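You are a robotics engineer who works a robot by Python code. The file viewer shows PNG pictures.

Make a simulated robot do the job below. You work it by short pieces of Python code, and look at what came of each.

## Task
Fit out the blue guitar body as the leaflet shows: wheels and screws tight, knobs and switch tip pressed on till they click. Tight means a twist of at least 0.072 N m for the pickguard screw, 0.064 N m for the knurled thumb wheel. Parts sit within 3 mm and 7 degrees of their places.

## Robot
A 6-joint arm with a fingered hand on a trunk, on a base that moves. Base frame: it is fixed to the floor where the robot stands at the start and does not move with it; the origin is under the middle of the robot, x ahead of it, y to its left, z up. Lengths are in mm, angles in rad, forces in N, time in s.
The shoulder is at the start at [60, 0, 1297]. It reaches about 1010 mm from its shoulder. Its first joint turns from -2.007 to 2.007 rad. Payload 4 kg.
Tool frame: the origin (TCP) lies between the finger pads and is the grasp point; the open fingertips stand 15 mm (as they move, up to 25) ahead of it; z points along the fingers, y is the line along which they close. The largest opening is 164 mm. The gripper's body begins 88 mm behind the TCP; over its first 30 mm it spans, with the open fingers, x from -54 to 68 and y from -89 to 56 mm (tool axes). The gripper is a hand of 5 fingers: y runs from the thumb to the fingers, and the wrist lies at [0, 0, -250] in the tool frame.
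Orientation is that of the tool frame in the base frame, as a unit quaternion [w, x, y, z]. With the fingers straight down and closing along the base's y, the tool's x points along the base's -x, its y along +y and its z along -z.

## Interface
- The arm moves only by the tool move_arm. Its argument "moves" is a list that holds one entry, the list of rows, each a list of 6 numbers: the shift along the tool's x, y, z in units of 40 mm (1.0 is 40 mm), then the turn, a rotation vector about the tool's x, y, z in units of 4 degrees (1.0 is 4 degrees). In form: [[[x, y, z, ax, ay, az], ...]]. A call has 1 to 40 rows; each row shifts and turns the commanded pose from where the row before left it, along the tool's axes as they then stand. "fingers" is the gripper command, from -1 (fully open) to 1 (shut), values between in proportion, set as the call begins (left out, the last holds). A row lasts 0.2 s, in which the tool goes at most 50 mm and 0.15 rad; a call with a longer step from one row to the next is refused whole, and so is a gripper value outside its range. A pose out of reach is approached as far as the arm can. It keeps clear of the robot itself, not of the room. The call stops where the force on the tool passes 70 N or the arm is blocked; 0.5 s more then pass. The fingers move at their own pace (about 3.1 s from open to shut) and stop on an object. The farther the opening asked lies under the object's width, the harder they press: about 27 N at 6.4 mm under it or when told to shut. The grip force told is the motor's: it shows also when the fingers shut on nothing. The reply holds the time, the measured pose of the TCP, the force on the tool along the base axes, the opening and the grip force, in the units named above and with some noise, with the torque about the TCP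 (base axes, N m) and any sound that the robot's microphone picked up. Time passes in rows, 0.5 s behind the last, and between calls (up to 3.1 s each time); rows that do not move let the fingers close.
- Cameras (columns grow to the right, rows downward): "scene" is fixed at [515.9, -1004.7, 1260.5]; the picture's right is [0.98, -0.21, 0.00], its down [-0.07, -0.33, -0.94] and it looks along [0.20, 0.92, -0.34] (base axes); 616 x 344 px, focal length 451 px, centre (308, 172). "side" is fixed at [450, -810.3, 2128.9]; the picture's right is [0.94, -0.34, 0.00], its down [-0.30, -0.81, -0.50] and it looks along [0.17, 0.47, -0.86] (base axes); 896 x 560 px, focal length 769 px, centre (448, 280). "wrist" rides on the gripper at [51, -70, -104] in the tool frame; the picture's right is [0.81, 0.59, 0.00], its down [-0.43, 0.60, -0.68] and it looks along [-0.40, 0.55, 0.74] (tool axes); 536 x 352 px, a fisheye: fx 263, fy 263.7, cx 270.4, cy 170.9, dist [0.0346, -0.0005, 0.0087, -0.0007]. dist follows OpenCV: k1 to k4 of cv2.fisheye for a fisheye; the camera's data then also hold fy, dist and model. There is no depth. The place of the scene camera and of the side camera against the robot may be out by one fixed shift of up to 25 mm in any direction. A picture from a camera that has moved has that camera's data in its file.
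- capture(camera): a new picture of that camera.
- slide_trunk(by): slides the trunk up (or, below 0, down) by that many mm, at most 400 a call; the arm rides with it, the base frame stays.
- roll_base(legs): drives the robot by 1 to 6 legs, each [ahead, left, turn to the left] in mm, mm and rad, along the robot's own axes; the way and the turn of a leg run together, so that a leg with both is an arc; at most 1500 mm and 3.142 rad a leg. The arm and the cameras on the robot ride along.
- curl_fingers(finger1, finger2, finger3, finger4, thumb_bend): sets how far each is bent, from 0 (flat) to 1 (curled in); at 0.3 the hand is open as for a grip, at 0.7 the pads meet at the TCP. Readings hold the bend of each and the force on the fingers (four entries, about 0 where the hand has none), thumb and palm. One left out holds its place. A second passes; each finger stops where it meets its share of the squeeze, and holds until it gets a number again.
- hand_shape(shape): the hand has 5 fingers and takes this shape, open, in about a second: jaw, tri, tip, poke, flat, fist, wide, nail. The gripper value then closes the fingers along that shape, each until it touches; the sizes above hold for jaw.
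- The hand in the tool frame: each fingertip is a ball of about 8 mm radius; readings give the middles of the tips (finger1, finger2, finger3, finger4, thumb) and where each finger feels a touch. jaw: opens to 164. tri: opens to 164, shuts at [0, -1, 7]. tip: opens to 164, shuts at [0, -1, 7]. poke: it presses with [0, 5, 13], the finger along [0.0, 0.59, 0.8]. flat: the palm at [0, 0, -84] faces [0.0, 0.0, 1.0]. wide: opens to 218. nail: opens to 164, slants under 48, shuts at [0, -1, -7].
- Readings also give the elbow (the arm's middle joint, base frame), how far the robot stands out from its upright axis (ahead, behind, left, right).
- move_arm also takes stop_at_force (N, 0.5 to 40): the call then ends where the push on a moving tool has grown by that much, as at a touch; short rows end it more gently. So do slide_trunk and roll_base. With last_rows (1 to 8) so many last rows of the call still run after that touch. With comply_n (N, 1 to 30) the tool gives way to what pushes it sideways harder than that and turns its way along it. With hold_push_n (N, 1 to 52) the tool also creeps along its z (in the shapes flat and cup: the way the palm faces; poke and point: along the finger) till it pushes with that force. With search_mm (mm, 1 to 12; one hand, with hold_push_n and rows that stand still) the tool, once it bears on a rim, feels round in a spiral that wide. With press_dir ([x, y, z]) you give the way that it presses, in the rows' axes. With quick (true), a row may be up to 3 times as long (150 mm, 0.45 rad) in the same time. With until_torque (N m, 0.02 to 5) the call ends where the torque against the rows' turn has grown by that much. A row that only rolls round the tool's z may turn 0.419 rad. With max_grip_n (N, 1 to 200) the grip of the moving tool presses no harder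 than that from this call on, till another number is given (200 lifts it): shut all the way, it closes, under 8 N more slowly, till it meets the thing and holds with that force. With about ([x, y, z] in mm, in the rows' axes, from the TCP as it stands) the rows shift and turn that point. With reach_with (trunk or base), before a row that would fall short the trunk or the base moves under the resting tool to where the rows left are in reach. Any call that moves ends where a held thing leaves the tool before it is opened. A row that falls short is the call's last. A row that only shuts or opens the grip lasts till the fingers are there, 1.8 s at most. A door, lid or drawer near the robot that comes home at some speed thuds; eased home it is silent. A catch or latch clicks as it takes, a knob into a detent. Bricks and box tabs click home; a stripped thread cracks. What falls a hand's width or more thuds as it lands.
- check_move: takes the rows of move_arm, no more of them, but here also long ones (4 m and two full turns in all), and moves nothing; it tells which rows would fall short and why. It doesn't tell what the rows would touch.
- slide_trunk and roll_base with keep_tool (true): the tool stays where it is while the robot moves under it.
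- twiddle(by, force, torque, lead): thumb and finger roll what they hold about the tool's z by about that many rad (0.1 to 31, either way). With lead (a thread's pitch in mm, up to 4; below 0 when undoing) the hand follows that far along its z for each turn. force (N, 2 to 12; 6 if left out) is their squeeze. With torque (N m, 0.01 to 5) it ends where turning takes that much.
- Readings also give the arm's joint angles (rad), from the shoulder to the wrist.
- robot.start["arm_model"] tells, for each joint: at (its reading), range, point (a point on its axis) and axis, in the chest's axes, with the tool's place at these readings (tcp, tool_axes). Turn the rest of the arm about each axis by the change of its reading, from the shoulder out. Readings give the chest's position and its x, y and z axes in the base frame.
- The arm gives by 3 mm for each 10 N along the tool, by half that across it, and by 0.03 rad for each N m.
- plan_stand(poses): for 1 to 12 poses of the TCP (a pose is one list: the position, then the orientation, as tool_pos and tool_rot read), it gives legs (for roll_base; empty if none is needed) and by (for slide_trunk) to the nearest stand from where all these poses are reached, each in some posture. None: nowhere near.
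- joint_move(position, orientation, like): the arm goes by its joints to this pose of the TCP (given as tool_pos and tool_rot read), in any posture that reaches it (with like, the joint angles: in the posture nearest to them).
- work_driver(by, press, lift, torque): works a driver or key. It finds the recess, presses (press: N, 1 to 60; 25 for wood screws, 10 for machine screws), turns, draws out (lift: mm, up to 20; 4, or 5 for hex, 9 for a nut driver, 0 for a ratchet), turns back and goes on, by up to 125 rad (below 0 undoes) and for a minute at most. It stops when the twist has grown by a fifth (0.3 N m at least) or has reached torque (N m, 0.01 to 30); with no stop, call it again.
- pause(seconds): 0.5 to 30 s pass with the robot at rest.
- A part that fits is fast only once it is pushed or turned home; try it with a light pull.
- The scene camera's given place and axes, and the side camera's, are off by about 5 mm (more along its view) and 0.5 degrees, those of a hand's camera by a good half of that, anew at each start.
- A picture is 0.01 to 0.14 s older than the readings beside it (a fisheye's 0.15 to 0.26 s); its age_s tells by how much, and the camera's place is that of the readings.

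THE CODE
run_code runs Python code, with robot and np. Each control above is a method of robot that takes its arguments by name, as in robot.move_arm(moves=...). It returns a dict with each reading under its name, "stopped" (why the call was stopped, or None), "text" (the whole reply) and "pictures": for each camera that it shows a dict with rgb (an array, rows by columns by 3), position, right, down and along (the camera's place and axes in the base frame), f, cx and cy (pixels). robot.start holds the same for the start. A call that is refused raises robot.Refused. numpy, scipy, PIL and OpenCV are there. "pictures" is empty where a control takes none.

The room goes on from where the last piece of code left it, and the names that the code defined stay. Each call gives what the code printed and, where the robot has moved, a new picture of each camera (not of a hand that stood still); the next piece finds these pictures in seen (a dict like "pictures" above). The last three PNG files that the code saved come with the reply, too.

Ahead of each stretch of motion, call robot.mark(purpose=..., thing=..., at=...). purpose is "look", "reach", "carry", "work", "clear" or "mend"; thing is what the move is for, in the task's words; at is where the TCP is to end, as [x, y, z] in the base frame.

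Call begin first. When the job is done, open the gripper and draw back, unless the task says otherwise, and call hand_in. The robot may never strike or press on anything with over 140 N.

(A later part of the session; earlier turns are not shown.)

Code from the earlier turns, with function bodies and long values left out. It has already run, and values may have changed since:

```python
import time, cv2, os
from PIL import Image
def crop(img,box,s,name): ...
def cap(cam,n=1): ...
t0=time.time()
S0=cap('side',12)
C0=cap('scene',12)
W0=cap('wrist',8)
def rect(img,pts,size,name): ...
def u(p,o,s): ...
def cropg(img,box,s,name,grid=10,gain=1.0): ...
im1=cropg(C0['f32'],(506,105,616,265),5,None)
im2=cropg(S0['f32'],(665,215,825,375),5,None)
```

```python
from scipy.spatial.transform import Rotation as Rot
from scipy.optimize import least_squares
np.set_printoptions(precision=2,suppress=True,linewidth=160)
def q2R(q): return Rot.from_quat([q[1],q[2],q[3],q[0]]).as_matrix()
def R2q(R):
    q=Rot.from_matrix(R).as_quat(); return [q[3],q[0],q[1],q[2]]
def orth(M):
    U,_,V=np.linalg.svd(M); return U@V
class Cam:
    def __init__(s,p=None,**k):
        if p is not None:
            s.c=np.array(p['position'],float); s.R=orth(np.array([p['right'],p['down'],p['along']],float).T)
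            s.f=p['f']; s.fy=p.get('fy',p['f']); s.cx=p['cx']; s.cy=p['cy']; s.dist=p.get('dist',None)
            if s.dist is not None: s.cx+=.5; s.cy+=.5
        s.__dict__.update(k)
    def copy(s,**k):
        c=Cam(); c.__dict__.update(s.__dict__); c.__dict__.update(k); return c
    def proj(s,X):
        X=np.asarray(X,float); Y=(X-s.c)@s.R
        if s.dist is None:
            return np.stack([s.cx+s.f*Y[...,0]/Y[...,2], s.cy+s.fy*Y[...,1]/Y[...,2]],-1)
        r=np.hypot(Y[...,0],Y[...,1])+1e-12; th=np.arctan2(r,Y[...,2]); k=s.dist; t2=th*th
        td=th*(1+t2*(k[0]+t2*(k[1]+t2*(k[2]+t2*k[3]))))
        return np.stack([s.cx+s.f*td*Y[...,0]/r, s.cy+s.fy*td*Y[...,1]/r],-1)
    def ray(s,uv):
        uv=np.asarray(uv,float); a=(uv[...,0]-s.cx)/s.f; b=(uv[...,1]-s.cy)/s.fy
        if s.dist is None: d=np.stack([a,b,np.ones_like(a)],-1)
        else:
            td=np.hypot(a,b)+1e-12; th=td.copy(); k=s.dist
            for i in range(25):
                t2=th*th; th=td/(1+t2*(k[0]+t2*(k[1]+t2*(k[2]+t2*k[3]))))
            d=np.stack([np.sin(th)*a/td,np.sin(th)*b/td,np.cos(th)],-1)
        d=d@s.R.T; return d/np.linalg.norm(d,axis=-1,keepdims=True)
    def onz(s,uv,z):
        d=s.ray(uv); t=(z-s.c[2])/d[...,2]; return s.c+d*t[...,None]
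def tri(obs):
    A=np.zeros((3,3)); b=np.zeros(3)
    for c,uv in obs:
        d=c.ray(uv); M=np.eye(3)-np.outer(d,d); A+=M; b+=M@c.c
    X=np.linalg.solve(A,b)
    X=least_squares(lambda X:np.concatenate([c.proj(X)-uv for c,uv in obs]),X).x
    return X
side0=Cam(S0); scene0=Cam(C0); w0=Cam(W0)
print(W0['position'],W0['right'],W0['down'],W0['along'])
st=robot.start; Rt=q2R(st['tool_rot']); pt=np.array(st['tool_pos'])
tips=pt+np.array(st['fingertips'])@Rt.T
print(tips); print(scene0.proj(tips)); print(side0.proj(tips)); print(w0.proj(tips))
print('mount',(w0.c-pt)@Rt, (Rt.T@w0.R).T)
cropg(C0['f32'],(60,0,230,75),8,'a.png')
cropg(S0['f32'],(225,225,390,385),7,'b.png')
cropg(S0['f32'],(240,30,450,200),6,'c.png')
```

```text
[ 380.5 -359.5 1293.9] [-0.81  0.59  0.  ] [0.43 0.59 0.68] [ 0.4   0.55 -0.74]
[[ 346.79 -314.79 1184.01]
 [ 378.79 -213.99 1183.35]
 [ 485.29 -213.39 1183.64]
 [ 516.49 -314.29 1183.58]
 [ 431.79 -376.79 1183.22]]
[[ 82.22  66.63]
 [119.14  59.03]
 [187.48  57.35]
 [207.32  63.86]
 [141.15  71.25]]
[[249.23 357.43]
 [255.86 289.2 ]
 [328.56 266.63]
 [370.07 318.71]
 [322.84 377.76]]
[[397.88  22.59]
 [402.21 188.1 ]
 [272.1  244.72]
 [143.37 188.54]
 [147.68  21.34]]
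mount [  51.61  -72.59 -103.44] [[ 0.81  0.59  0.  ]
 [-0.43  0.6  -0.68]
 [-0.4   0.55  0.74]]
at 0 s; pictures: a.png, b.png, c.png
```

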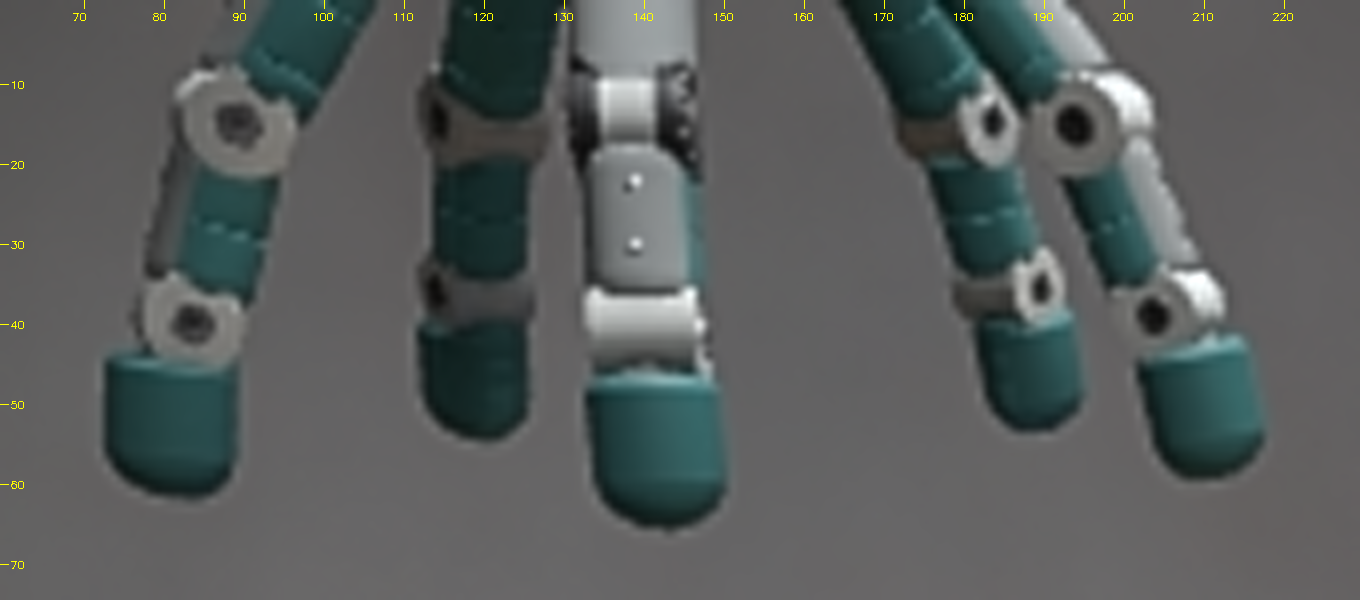

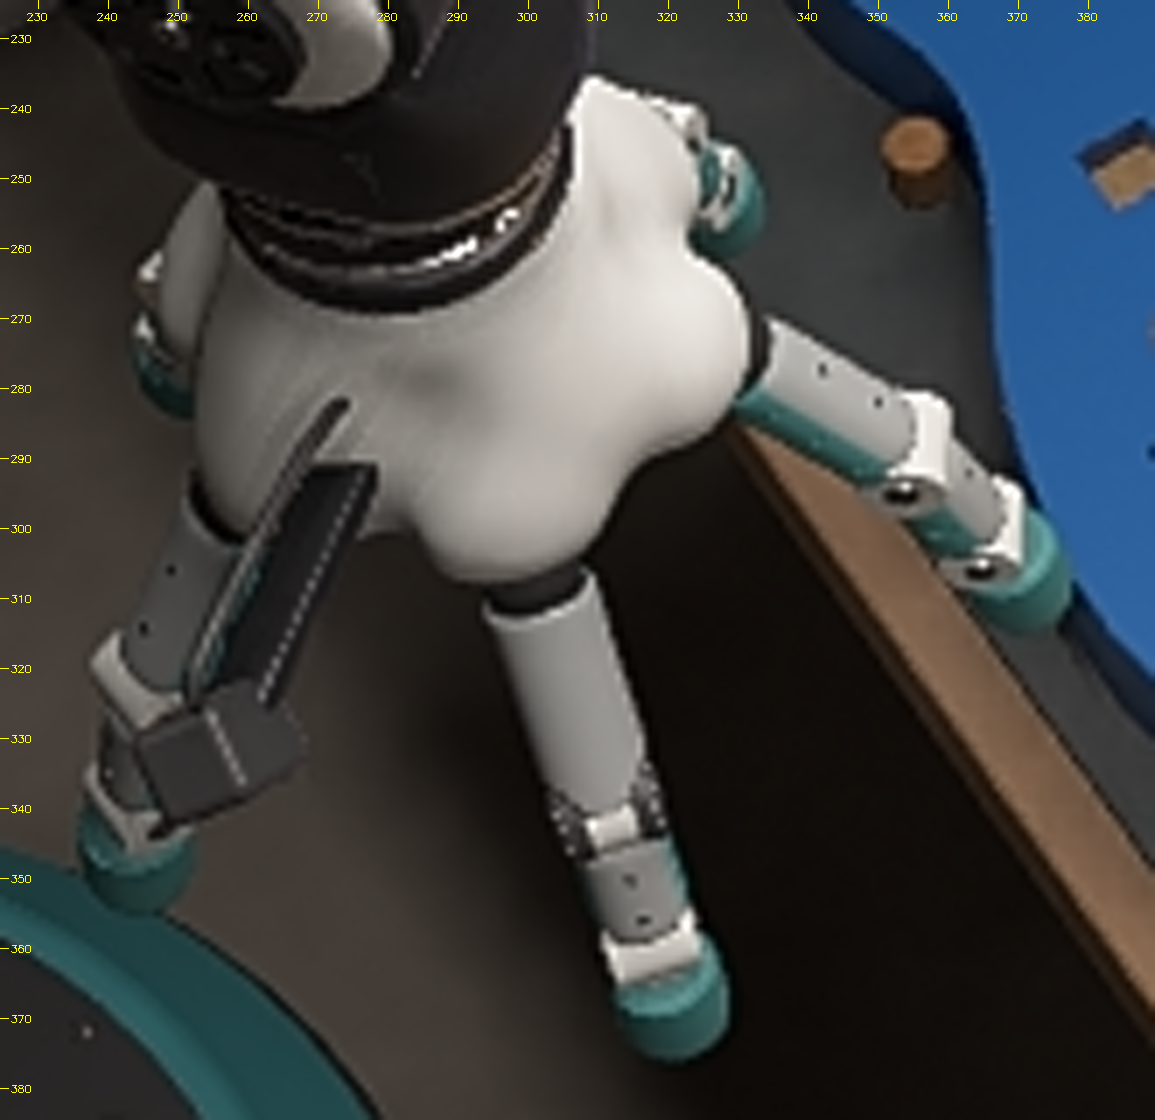

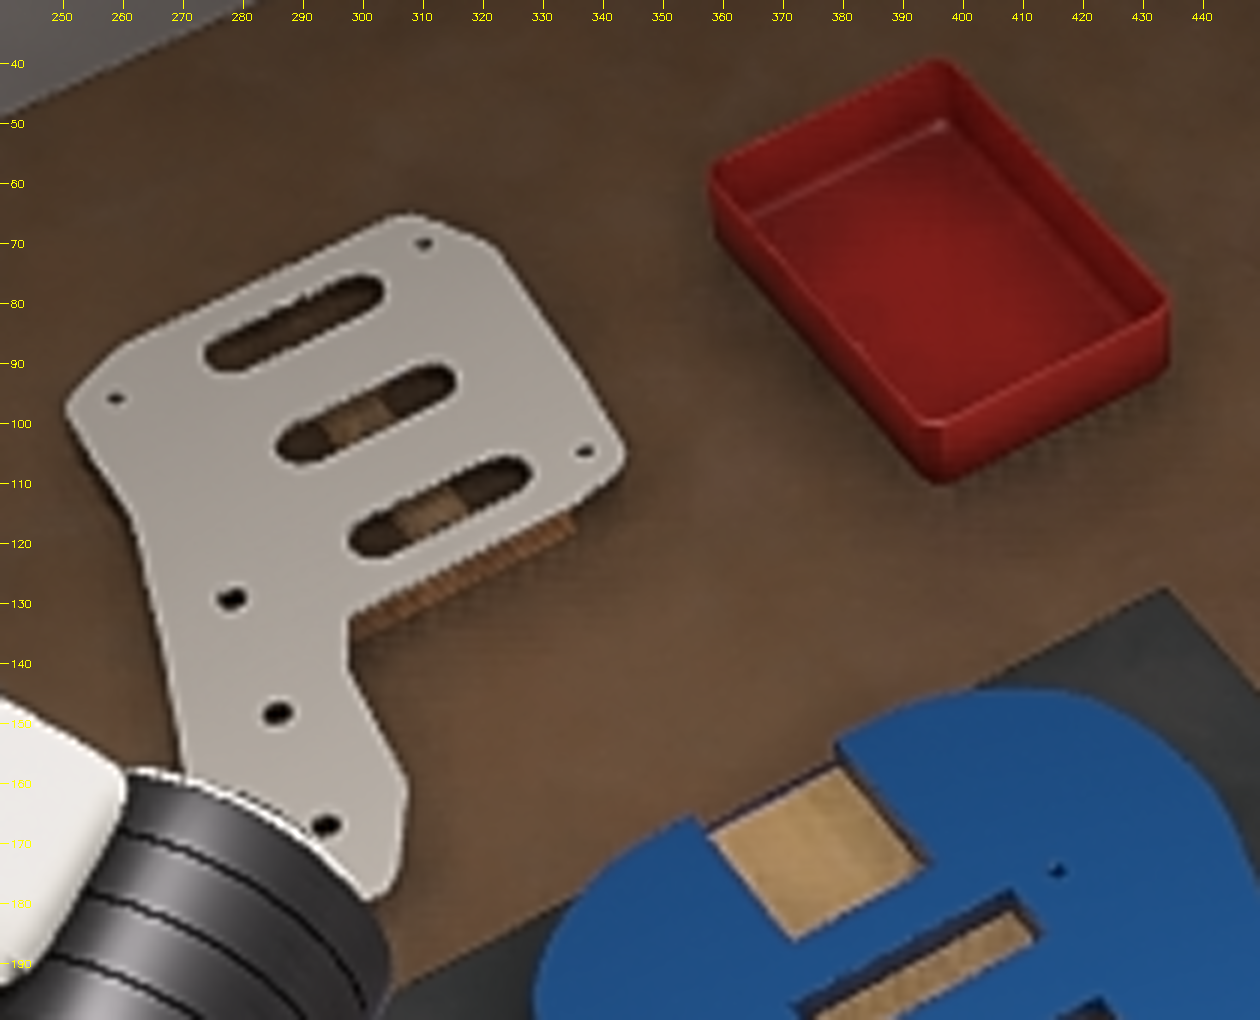

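```python
OBS={}  # view -> {name:(uv,sigma)}
def add(view,o,s,d,sig=0.3):
    for k,v in d.items(): OBS.setdefault(view,{})[k]=(np.array([o[0]+v[0]/s,o[1]+v[1]/s]),sig)
add('side',(340,145),7,dict(h1=(147,434),h2=(534,211),h3=(768,510),h4=(355,1011),post1=(566,733),post2=(795,598),stud1=(648,868),stud2=(904,719),pot1=(397,891),pot2=(475,1054),pegn=(110,704)))
add('side',(420,290),5,dict(b1=(76,516),b2=(761,74),b3=(1178,552),b4=(470,1060),s1=(147,500),s2=(202,576),s3=(260,655),s4=(319,735),whA=(464,677),whB=(731,488),tp1=(455,464),tp2=(673,398),br1=(531,748),br2=(704,630),pA1=(656,804),pA2=(789,733),pB1=(967,595),pB2=(1080,512),pC1=(610,184),pC2=(718,107),c11=(410,343),c12=(528,269),c21=(772,321),c22=(887,248),c31=(858,424),c32=(972,347)))
add('side',(240,30),6,dict(g_sw=(232,598),g_p1=(278,712),g_p2=(326,825),g_h1=(116,398),g_h2=(424,244),g_h3=(585,452)))
add('side',(665,215),5,dict(red=(967-550,152),yel=(1181-550,314)))
add('side',(230,30),3,dict(pegc=(577,960),pegf=(938,735)),0.5)
add('scene',(260,205),5,dict(b1=(69,263),b3=(1262,372),b4=(417,678),s1=(139,228),s2=(182,276),s3=(229,326),s4=(280,382),whA=(453,382),whB=(755,289),tp1=(461,235),tp2=(692,213),br1=(522,421),br2=(721,358),pA1=(663,445),pA2=(820,410),pB1=(1018,332),pB2=(1141,292),pC1=(632,87),pC2=(740,57),c11=(425,151),c12=(549,122),c21=(793,162),c22=(910,132),c31=(885,222),c32=(1002,189)))
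add('scene',(180,115),6,dict(h4=(435,456),h1=(393,282),h2=(681,237),post1=(627,331),post2=(807,302),stud1=(668,386),stud2=(871,350),pot1=(487,419),pot2=(516,475),pegn=(321,395),pegc=(538,668),pegf=(1255,512),g_sw=(144,184),g_p1=(147,218),g_p2=(155,249)))
add('scene',(506,105),5,dict(red=(349,71)))
add('w0',(0,0),3.5,dict(h4=(883,501),h1=(1063,692),h2=(943,785),h3=(808,717),pot1=(887,553),pot2=(822,496),post1=(831,638),post2=(769,701),stud1=(776,595),stud2=(707,668),b1=(627,217),s1=(577,243),b3=(174,417),b4=(277,4),br1=(325,191),br2=(289,294),pA1=(246,192),pA2=(218,263),pB1=(203,360),pB2=(191,424),pegn=(1048,586),pegc=(714,340),red=(99,843),yel=(43,782),g_p2=(1271,724)),0.4)
FIX={'scene':[(tips[0],(82.3,56)),(tips[1],(119.7,49.8)),(tips[4],(142.3,59.8)),(tips[2],(188.3,49)),(tips[3],(209.3,54.2))],
     'side':[(tips[0],(245,348.5)),(tips[4],(320.7,369.3)),(tips[3],(369.5,308.5))]}
def rv(v): return Rot.from_rotvec(v).as_matrix()
def ba0():
    base={'side':side0,'scene':scene0,'w0':w0}
    names=[k for k in sorted({k for v in OBS.values() for k in v}) if sum(k in OBS[v] for v in OBS)>1]
    X0=np.array([tri([(base[v],OBS[v][k][0]) for v in OBS if k in OBS[v]]) for k in names])
    def cams(x):
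        sh=x[18:21]; out={}
        for i,v in enumerate(base):
            out[v]=base[v].copy(c=base[v].c+x[6*i:6*i+3]+(sh if v!='w0' else 0),R=rv(x[6*i+3:6*i+6]/1000)@base[v].R)
        return out
    def f(x):
        cs=cams(x); X=x[21:].reshape(-1,3); r=[]
        for v in OBS:
            idx=[i for i,k in enumerate(names) if k in OBS[v]]
            r.append(((cs[v].proj(X[idx])-np.array([OBS[v][names[i]][0] for i in idx]))/np.array([OBS[v][names[i]][1] for i in idx])[:,None]).ravel())
        for v in FIX:
            for P_,uv in FIX[v]: r.append((cs[v].proj(P_)-uv)/1.5)
        r+= [x[0:3]/5,x[3:6]/7,x[6:9]/5,x[9:12]/7,x[12:15]/2.5,x[15:18]/4,x[18:21]/15]
        ix={k:i for i,k in enumerate(names)}
        for grp in (['h1','h2','h3','h4','pot1','pot2'],['b1','b3','b4'],['pA1','pA2','pB1','pB2','pC1','pC2'],['c11','c12','c21','c22','c31','c32'],['pegn','pegc','pegf']):
            z=X[[ix[k] for k in grp],2]; r.append((z-z.mean())/0.3)
        return np.concatenate(r)
    s=least_squares(f,np.r_[np.zeros(21),X0.ravel()],loss='soft_l1')
    print(s.x[:21].reshape(-1,3), np.sqrt(np.mean(s.fun**2)))
    return cams(s.x),dict(zip(names,s.x[21:].reshape(-1,3)))
CS,PT=ba0()
for k,v in PT.items(): print(k,v,[np.round(CS[w].proj(v)-OBS[w][k][0],1).tolist() for w in OBS if k in OBS[w]])
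```

```text
[[  1.8   -0.08  -2.06]
 [ -6.58   1.85   0.87]
 [ -1.94   0.38   0.66]
 [  2.84  -2.61   0.67]
 [  1.19   2.77   5.24]
 [ -0.39   1.93  -0.51]
 [ -1.05   2.78 -17.  ]] 0.47659474935549295
b1 [ 600.13 -334.37  848.53] [[0.1, 0.0], [-0.0, 0.0], [0.1, 0.0]]
b3 [ 954.93 -477.64  848.5 ] [[0.1, 0.0], [-0.0, -0.1], [0.1, -0.2]]
b4 [ 657.43 -554.94  848.48] [[0.1, 0.1], [0.0, -0.1], [0.2, -0.1]]
br1 [ 714.74 -467.84  858.21] [[0.0, -0.1], [-0.2, 0.2], [-0.5, 0.1]]
br2 [ 785.52 -450.1   859.06] [[-0.2, -0.0], [0.2, 0.0], [-0.1, -0.0]]
c11 [ 728.93 -322.1   870.86] [[-0.0, 0.1], [0.0, -0.2]]
c12 [ 779.1  -309.96  870.85] [[0.1, 0.1], [-0.0, -0.2]]
c21 [ 851.81 -357.69  870.92] [[-0.1, -0.0], [0.0, 0.0]]
c22 [ 902.33 -345.84  870.95] [[0.1, -0.1], [-0.1, 0.1]]
c31 [ 863.27 -403.3   870.96] [[-0.2, -0.1], [0.2, 0.1]]
c32 [ 913.26 -390.64  870.92] [[-0.2, -0.0], [0.2, 0.0]]
g_p1 [488.45 275.78 859.71] [[-0.1, 0.0], [0.2, -0.0]]
g_p2 [491.76 221.23 861.04] [[-0.2, 0.0], [0.1, -0.0], [-0.2, -0.1]]
g_sw [486.21 330.14 860.99] [[0.1, -0.0], [-0.1, 0.0]]
h1 [587.99  58.44 891.75] [[-0.0, 0.0], [-0.0, -0.1], [-0.2, 0.1]]
h2 [713.58  94.69 891.75] [[0.2, -0.0], [-0.5, -0.1], [-0.1, -0.0]]
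h3 [740.55 -23.85 891.83] [[0.1, -0.1], [0.3, -0.5]]
h4 [ 585.97 -134.58  891.8 ] [[-0.0, 0.0], [0.0, 0.0], [0.0, -0.0]]
pA1 [ 743.56 -502.94  869.89] [[0.1, 0.0], [-0.2, 0.0], [-0.2, 0.2]]
pA2 [ 794.85 -495.89  869.85] [[0.0, 0.0], [0.0, -0.3], [0.0, -0.5]]
pB1 [ 871.39 -472.23  869.97] [[-0.3, -0.1], [0.0, 0.3], [-0.6, 1.6]]
pB2 [ 921.65 -458.74  869.97] [[0.1, -0.0], [-0.1, 0.0], [0.1, -0.1]]
pC1 [ 819.86 -288.44  869.94] [[-0.1, 0.0], [0.1, 0.0]]
pC2 [ 869.54 -273.26  869.98] [[0.1, -0.1], [-0.1, 0.2]]
pegc [ 603.69 -257.67  869.32] [[0.2, -0.2], [-0.3, 0.1], [-0.3, 0.1]]
pegf [ 864.67 -190.01  869.31] [[0.2, 0.1], [-0.1, -0.1]]
pegn [554.84  -8.55 869.38] [[-0.1, 0.2], [0.5, 0.1], [0.4, 0.4]]
post1 [660.94 -87.66 915.72] [[0.1, 0.1], [-0.0, -0.0], [0.2, 0.1]]
post2 [732.11 -67.86 914.91] [[0.2, 0.0], [-0.2, 0.0], [0.0, 0.1]]
pot1 [ 607.41 -104.08  891.82] [[0.0, 0.0], [-0.0, 0.1], [0.0, 0.1]]
pot2 [ 611.04 -157.23  891.79] [[-0.1, 0.0], [0.0, 0.0], [-0.0, 0.1]]
red [1131.21 -350.56 1066.24] [[0.1, 0.1], [-0.1, -0.1], [0.4, 0.0]]
s1 [ 623.03 -343.16  864.25] [[-0.0, 0.1], [0.1, -0.0], [0.0, 0.0]]
s2 [ 631.41 -375.2   863.48] [[-0.0, 0.0], [0.0, -0.0]]
s3 [ 639.84 -408.49  864.14] [[-0.0, 0.0], [0.0, -0.0]]
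s4 [ 648.41 -441.19  863.84] [[-0.1, 0.0], [0.1, -0.0]]
stud1 [ 668.46 -129.59  909.31] [[-0.0, -0.1], [0.0, -0.0], [-0.1, -0.3]]
stud2 [ 746.72 -110.36  910.04] [[-0.0, 0.0], [0.1, -0.1], [0.1, -0.1]]
tp1 [ 728.52 -366.21  861.76] [[-0.1, 0.0], [0.0, -0.0]]
tp2 [ 809.67 -369.67  862.42] [[-0.0, 0.0], [0.0, -0.0]]
whA [ 704.08 -435.82  852.62] [[0.0, -0.0], [-0.0, 0.0]]
whB [ 817.96 -404.03  851.97] [[0.0, -0.0], [-0.0, 0.0]]
yel [1184.53 -413.79 1034.23] [[-0.0, -0.1], [-0.1, -0.2]]
at 0 s; pictures: none, as the robot has not moved
```

```python
def ortho(img,cam,z,xr,yr,res=0.3,name=None,grid=10,gain=1.0,marks=None):
    # picture: right = -y , up = +x (as the robot sees it)
    xs=np.arange(xr[1],xr[0],-res)-res/2; ys=np.arange(yr[1],yr[0],-res)-res/2
    Y,X=np.meshgrid(ys,xs); P3=np.stack([X,Y,np.full_like(X,z)],-1)
    uv=(cam.proj(P3)-.5).astype(np.float32)
    im=cv2.remap(img.astype(np.float32)*gain,uv[...,0],uv[...,1],cv2.INTER_CUBIC)
    im=np.clip(im,0,255).astype(np.uint8).copy()
    if grid:
        for x in range(int(np.ceil(xr[0]/grid))*grid,int(xr[1]),grid):
            r=int((xr[1]-x)/res); cv2.line(im,(0,r),(8,r),(255,255,0),1); cv2.putText(im,str(x),(10,r+4),0,0.35,(255,255,0),1)
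        for y in range(int(np.ceil(yr[0]/grid))*grid,int(yr[1]),grid):
            c=int((yr[1]-y)/res); cv2.line(im,(c,0),(c,8),(255,255,0),1); cv2.putText(im,str(y),(c-14,20),0,0.35,(255,255,0),1)
    for m in (marks or []):
        cv2.drawMarker(im,(int((yr[1]-m[1])/res),int((xr[1]-m[0])/res)),(255,0,255),cv2.MARKER_CROSS,9,1)
    if name: Image.fromarray(im).save(name)
    return im
ortho(S0['f32'],CS['side'],848,(580,980),(-580,-230),0.33,'a.png',20)
ortho(S0['f32'],CS['side'],891.8,(540,860),(-280,160),0.33,'b.png',20)
ortho(S0['f32'],CS['side'],860.5,(440,700),(170,480),0.3,'c.png',20);
```

```text
at 0 s; pictures: a.png, b.png, c.png
```

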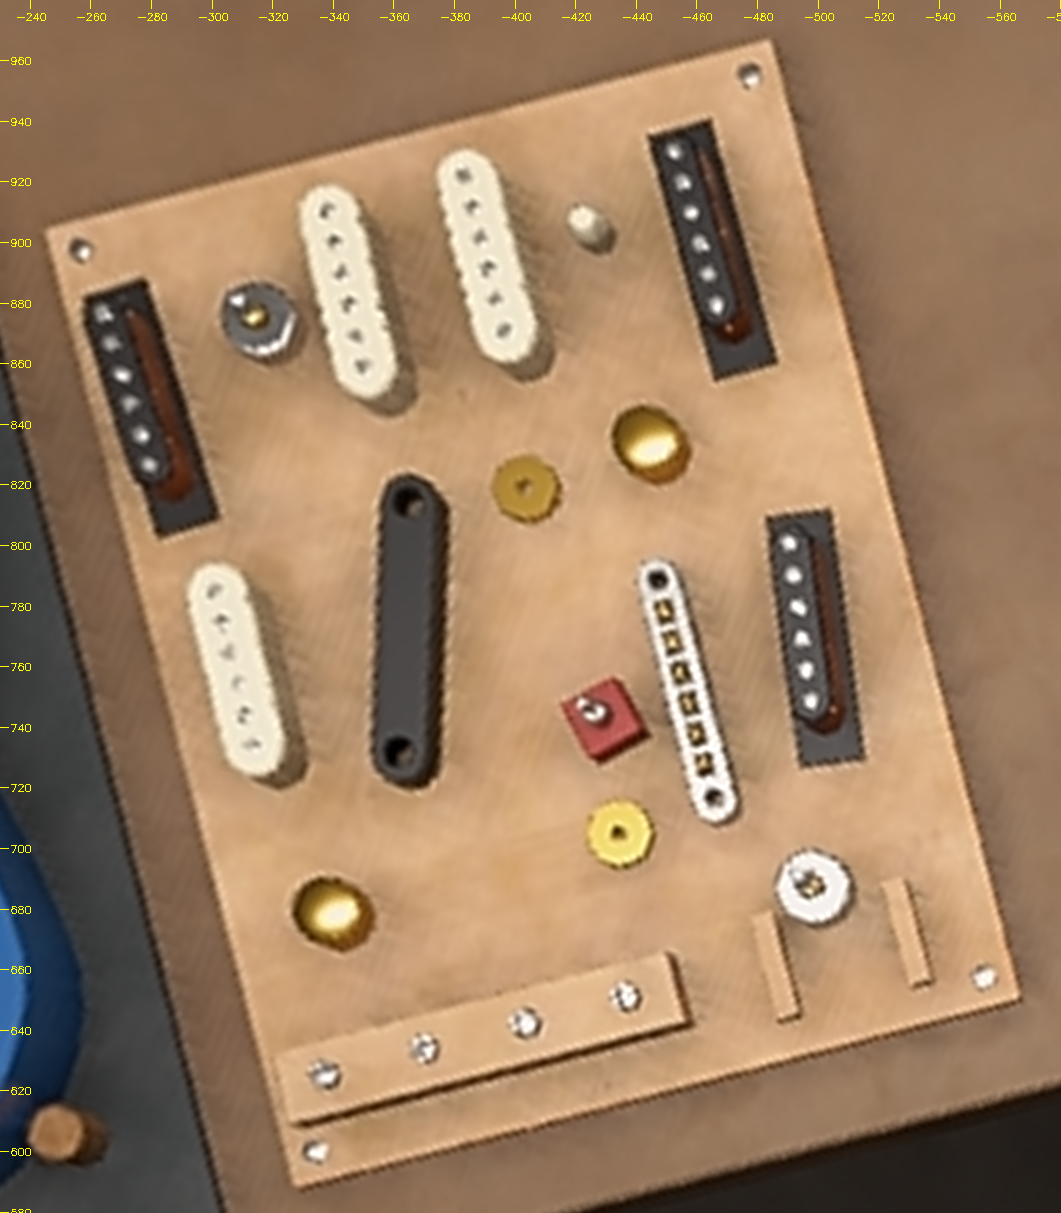

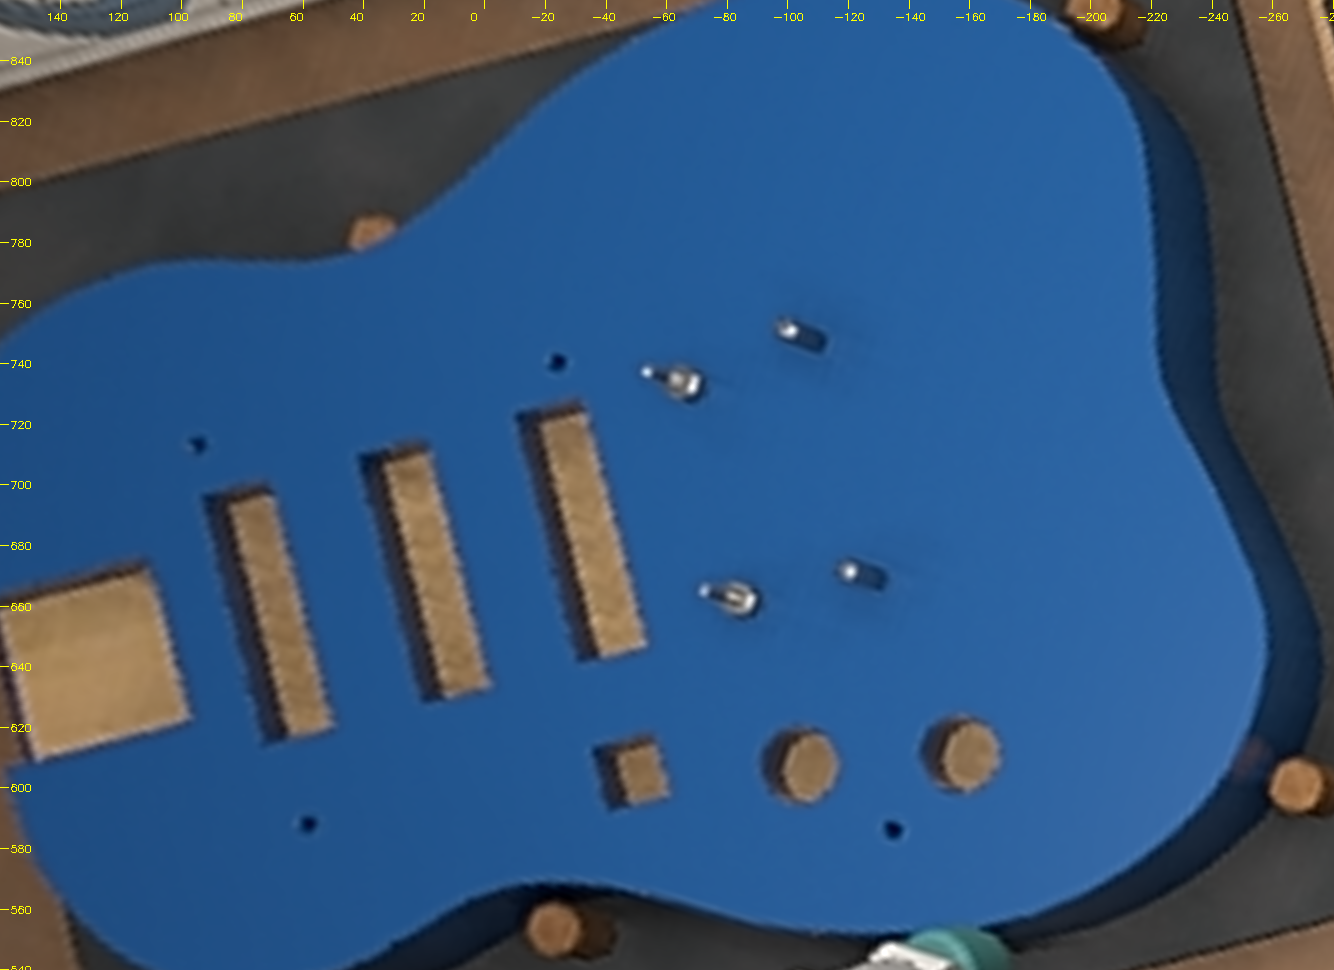

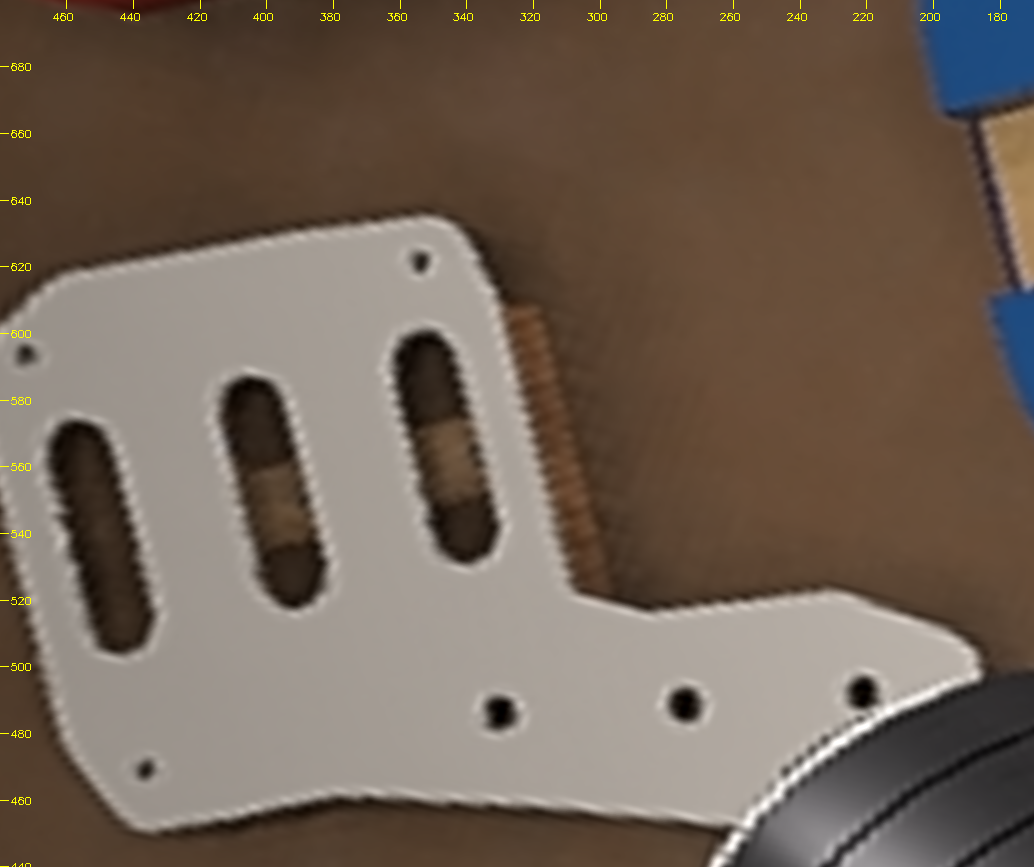

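```python
g=lambda im:255*(im/255)**0.55
cropg(g(S0['f32']),(0,0,896,560),1.6,'a.png',grid=40)
cropg(g(C0['f32']),(0,0,616,344),2.2,'b.png',grid=20)
cropg(g(W0['f32']),(0,0,536,352),2.5,'c.png',grid=20)
side=CS['side']; scene=CS['scene']
for uv in [(184,76),(522,558),(879,373),(490,0),(345,0)]:
    print(uv, side.onz(np.array(uv,float),845))
print(scene.onz(np.array((155.5,134.)),845))
e=PT['b1']-PT['b4']; print(np.degrees(np.arctan2(-e[0],e[1])))
```

```text
(184, 76) [324.94 569.08 845.  ]
(522, 558) [ 636.52 -638.84  845.  ]
(879, 373) [1352.54 -566.22  845.  ]
(490, 0) [1058.56  565.63  845.  ]
(345, 0) [732.19 684.27 845.  ]
[324.59 562.91 845.  ]
14.562826392006041
at 0 s; pictures: a.png, b.png, c.png
```

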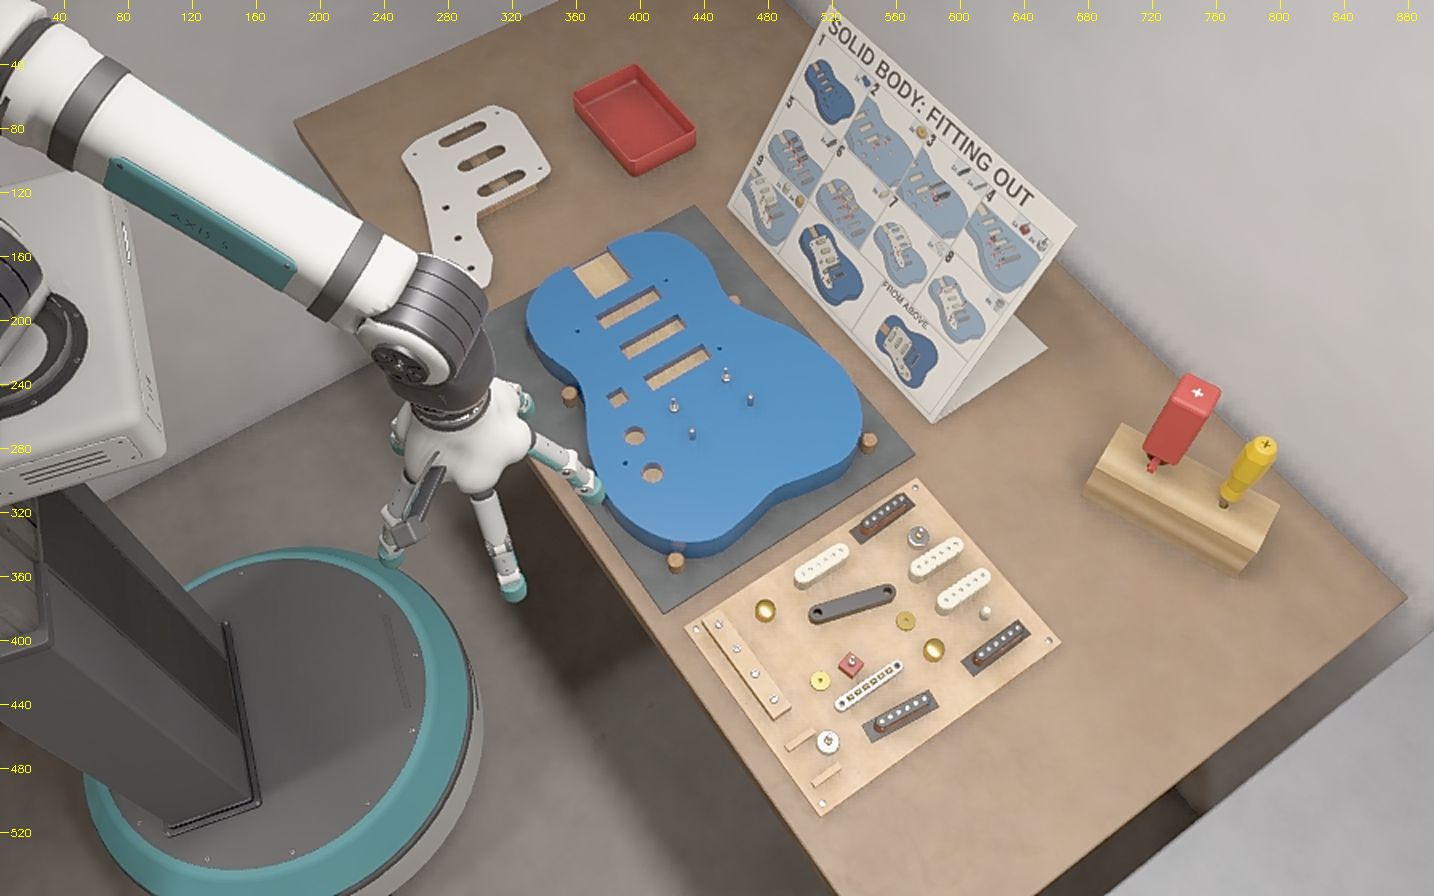

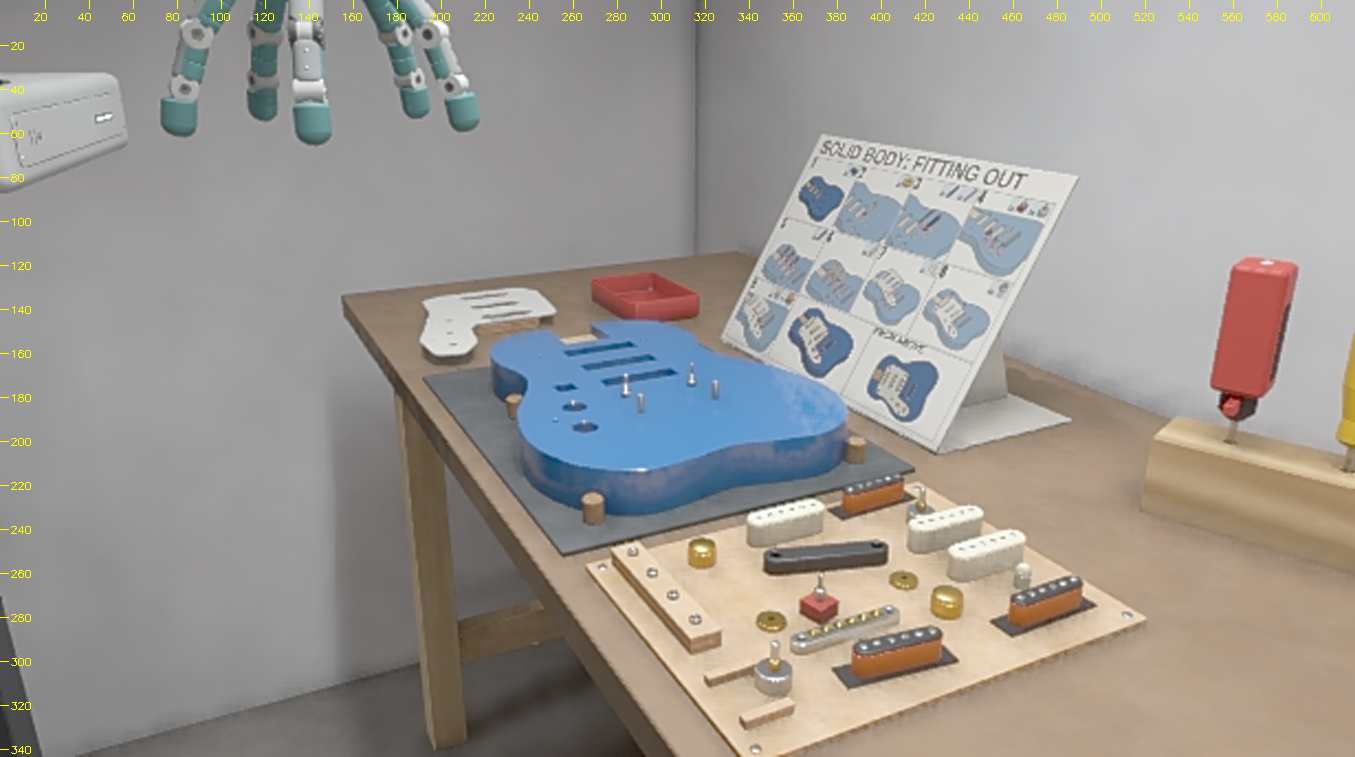

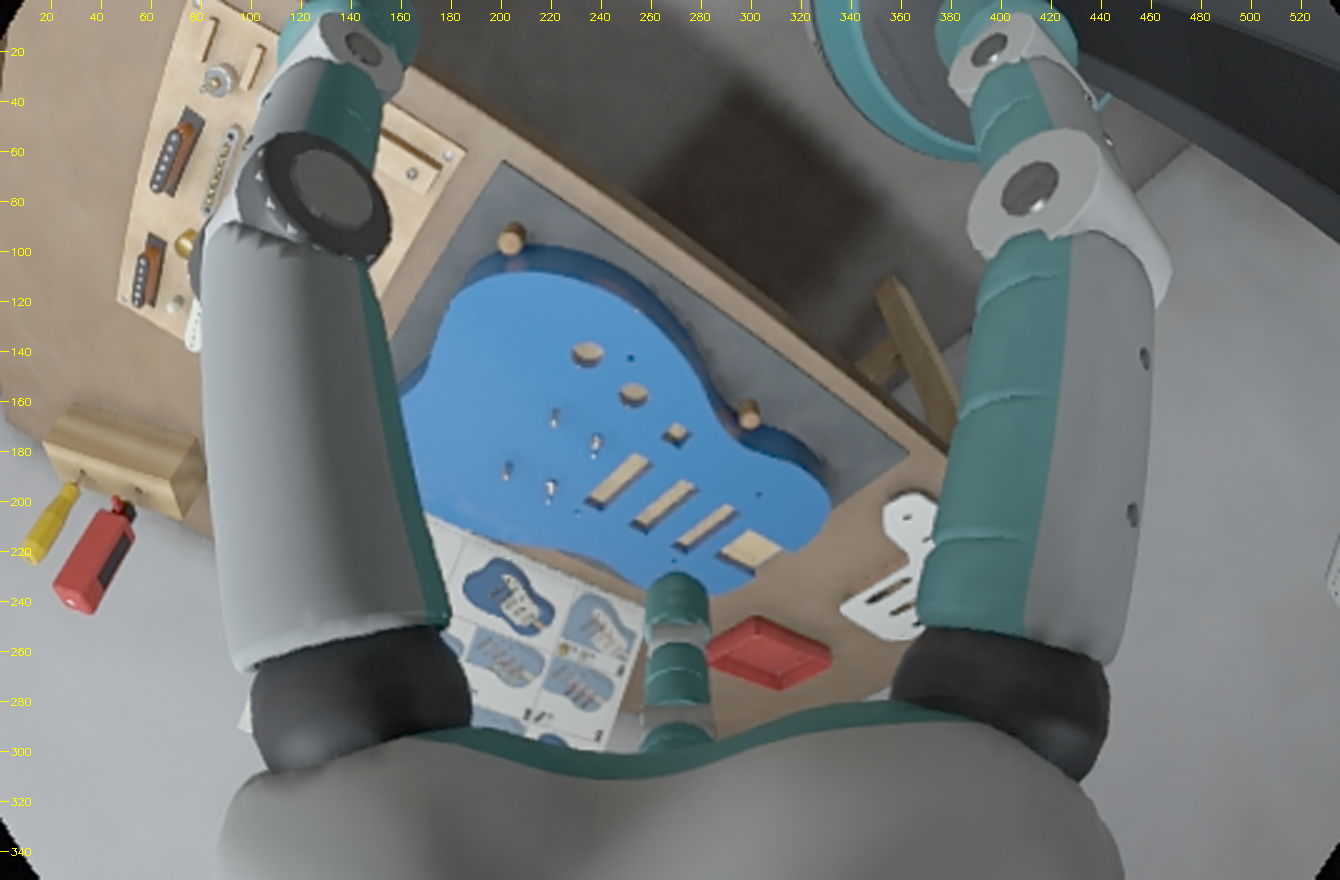

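```python
LOG=[]; LAST={'r':robot.start}
def show(r,full=False):
    ks=['t','tool_pos','tool_rot','wrist_force','wrist_torque','finger_gap','finger_force','stopped']
    if full: print(r['text'])
    else:
        print({k:r.get(k) for k in ks})
        extra=[l for l in r['text'].split('\n') if l.split(':')[0] not in r or l.split(':')[0] not in KNOWN]
        if extra: print('   >>',extra)
KNOWN=set(['t','tool_pos','tool_rot','wrist_force','wrist_torque','finger_gap','finger_force','shape','bend','finger forces','fingertips','joint angles','elbow','trunk travel left (down, up)','robot x, y, heading','stands out','chest position','chest axes'])
def rec(r,full=False,quiet=False):
    LAST['r']=r; LOG.append({k:v for k,v in r.items() if k!='pictures'})
    if not quiet: show(r,full)
    return r
def pose(r=None):
    r=r or LAST['r']; return np.array(r['tool_pos'],float),q2R(r['tool_rot'])
R0=np.diag([-1.,1.,-1.])
def Rz(deg): return rv([0,0,np.radians(deg)])
def Rd(psi): return Rz(psi)@R0
def yaw(R): return np.degrees(np.arctan2(-R[0,1],R[1,1]))
robot.mark(purpose='reach',thing='knurled thumb wheel',at=[755,-444,1190])
r=rec(robot.roll_base(legs=[[230,-304,0.25]]),True)
```

```text
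t: 2.8
tool_pos: [754.1, -444.8, 1190.5]
tool_rot: [-0.001, -0.124, 0.992, 0.0]
wrist_force: [-0.1, 0.5, 0.1]
wrist_torque: [0.01, 0.01, -0.02]
finger_gap: 164.2
finger_force: 0.1
shape: jaw
bend: [0.3, 0.3, 0.3, 0.3, 0.3]
finger forces: [0.1, 0.0, 0.0, 0.1, 0.0, 0.0]
fingertips: [[85.1, -28.1, 6.6], [53.1, 72.7, 7.4], [-53.4, 73.3, 6.9], [-84.6, -27.6, 6.7], [0.1, -90.1, 7.1]]
joint angles: [0.658, 0.213, 0.0, 1.95, 0.0, 0.981, -2.229]
elbow: [427.7, -302.8, 1632.4]
trunk travel left (down, up): [-825.0, 165.0]
robot x, y, heading: [265.0, -274.8, 0.251]
stands out: [529.0, 309.0, 316.0, 386.0]
chest position: [265.6, -272.5, 1296.7]
chest axes: [[0.969, 0.247, -0.0011], [-0.247, 0.969, 0.0003], [0.0011, 0.0, 1.0]]
at 3 s; pictures: scene, wrist, side
```

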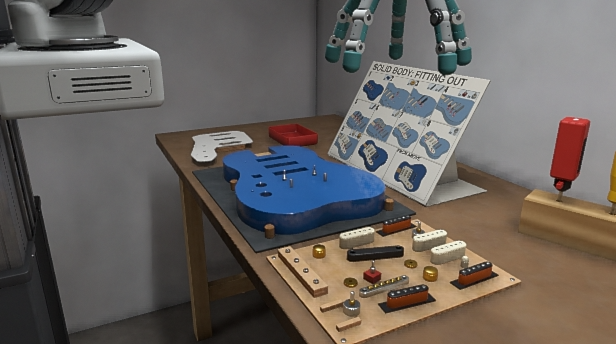

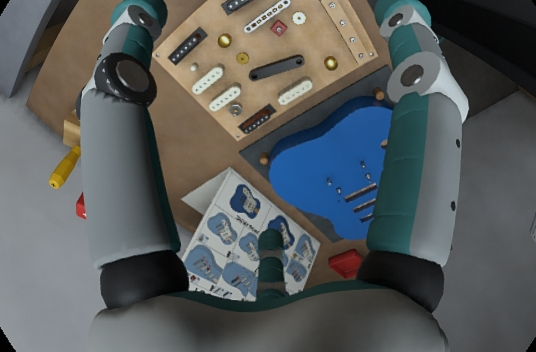

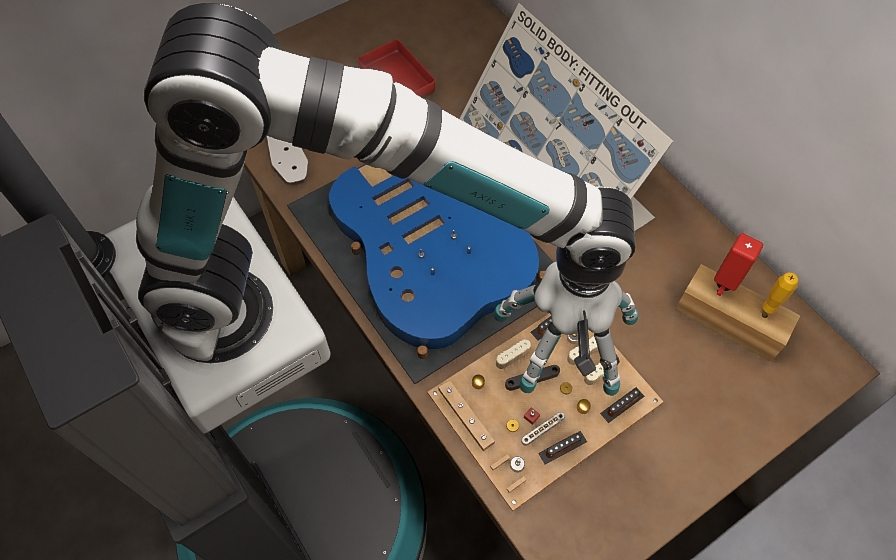

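```python
WV={}
def wcap(name,n=8):
    q=cap('wrist',n); q.pop('stack'); q['pose']=pose(); q['read']=LOG[-1] if LOG else None; WV[name]=q; return q
W0['pose']=pose(robot.start); WV['w0']=W0
r=rec(robot.hand_shape(shape='nail'),True)
q=wcap('w1')
print(q['position'],q['along'])
S1=cap('side',4); C1=cap('scene',4)
cropg(q['f32'],(100,0,440,310),4,'a.png',grid=20,gain=1.2)
cropg(C1['f32'],(290,0,520,100),6,'b.png')
```

```text
t: 3.7
tool_pos: [753.8, -444.7, 1190.8]
tool_rot: [-0.001, -0.124, 0.992, 0.0]
wrist_force: [0.1, 0.1, 0.5]
wrist_torque: [0.03, 0.0, 0.0]
finger_gap: 164.2
finger_force: 0.1
shape: nail
bend: [0.1, 0.3, 0.3, 0.1, 0.23]
finger forces: [0.0, 0.1, 0.0, 0.0, 0.1, 0.1]
fingertips: [[107.5, -34.3, -7.5], [53.1, 72.7, 7.4], [-53.4, 73.3, 6.9], [-107.8, -34.7, -7.5], [0.1, -90.1, 7.1]]
joint angles: [0.658, 0.211, 0.0, 1.951, 0.0, 0.979, -2.229]
elbow: [423.7, -301.9, 1635.8]
trunk travel left (down, up): [-825.0, 165.0]
robot x, y, heading: [265.1, -274.8, 0.251]
stands out: [554.0, 309.0, 316.0, 386.0]
chest position: [265.4, -272.3, 1296.7]
chest axes: [[0.969, 0.247, -0.0009], [-0.247, 0.969, 0.0001], [0.0009, 0.0001, 1.0]]
[ 720.2 -525.9 1294.2] [ 0.25  0.63 -0.74]
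at 4 s; pictures: scene, wrist, side, a.png, b.png
```

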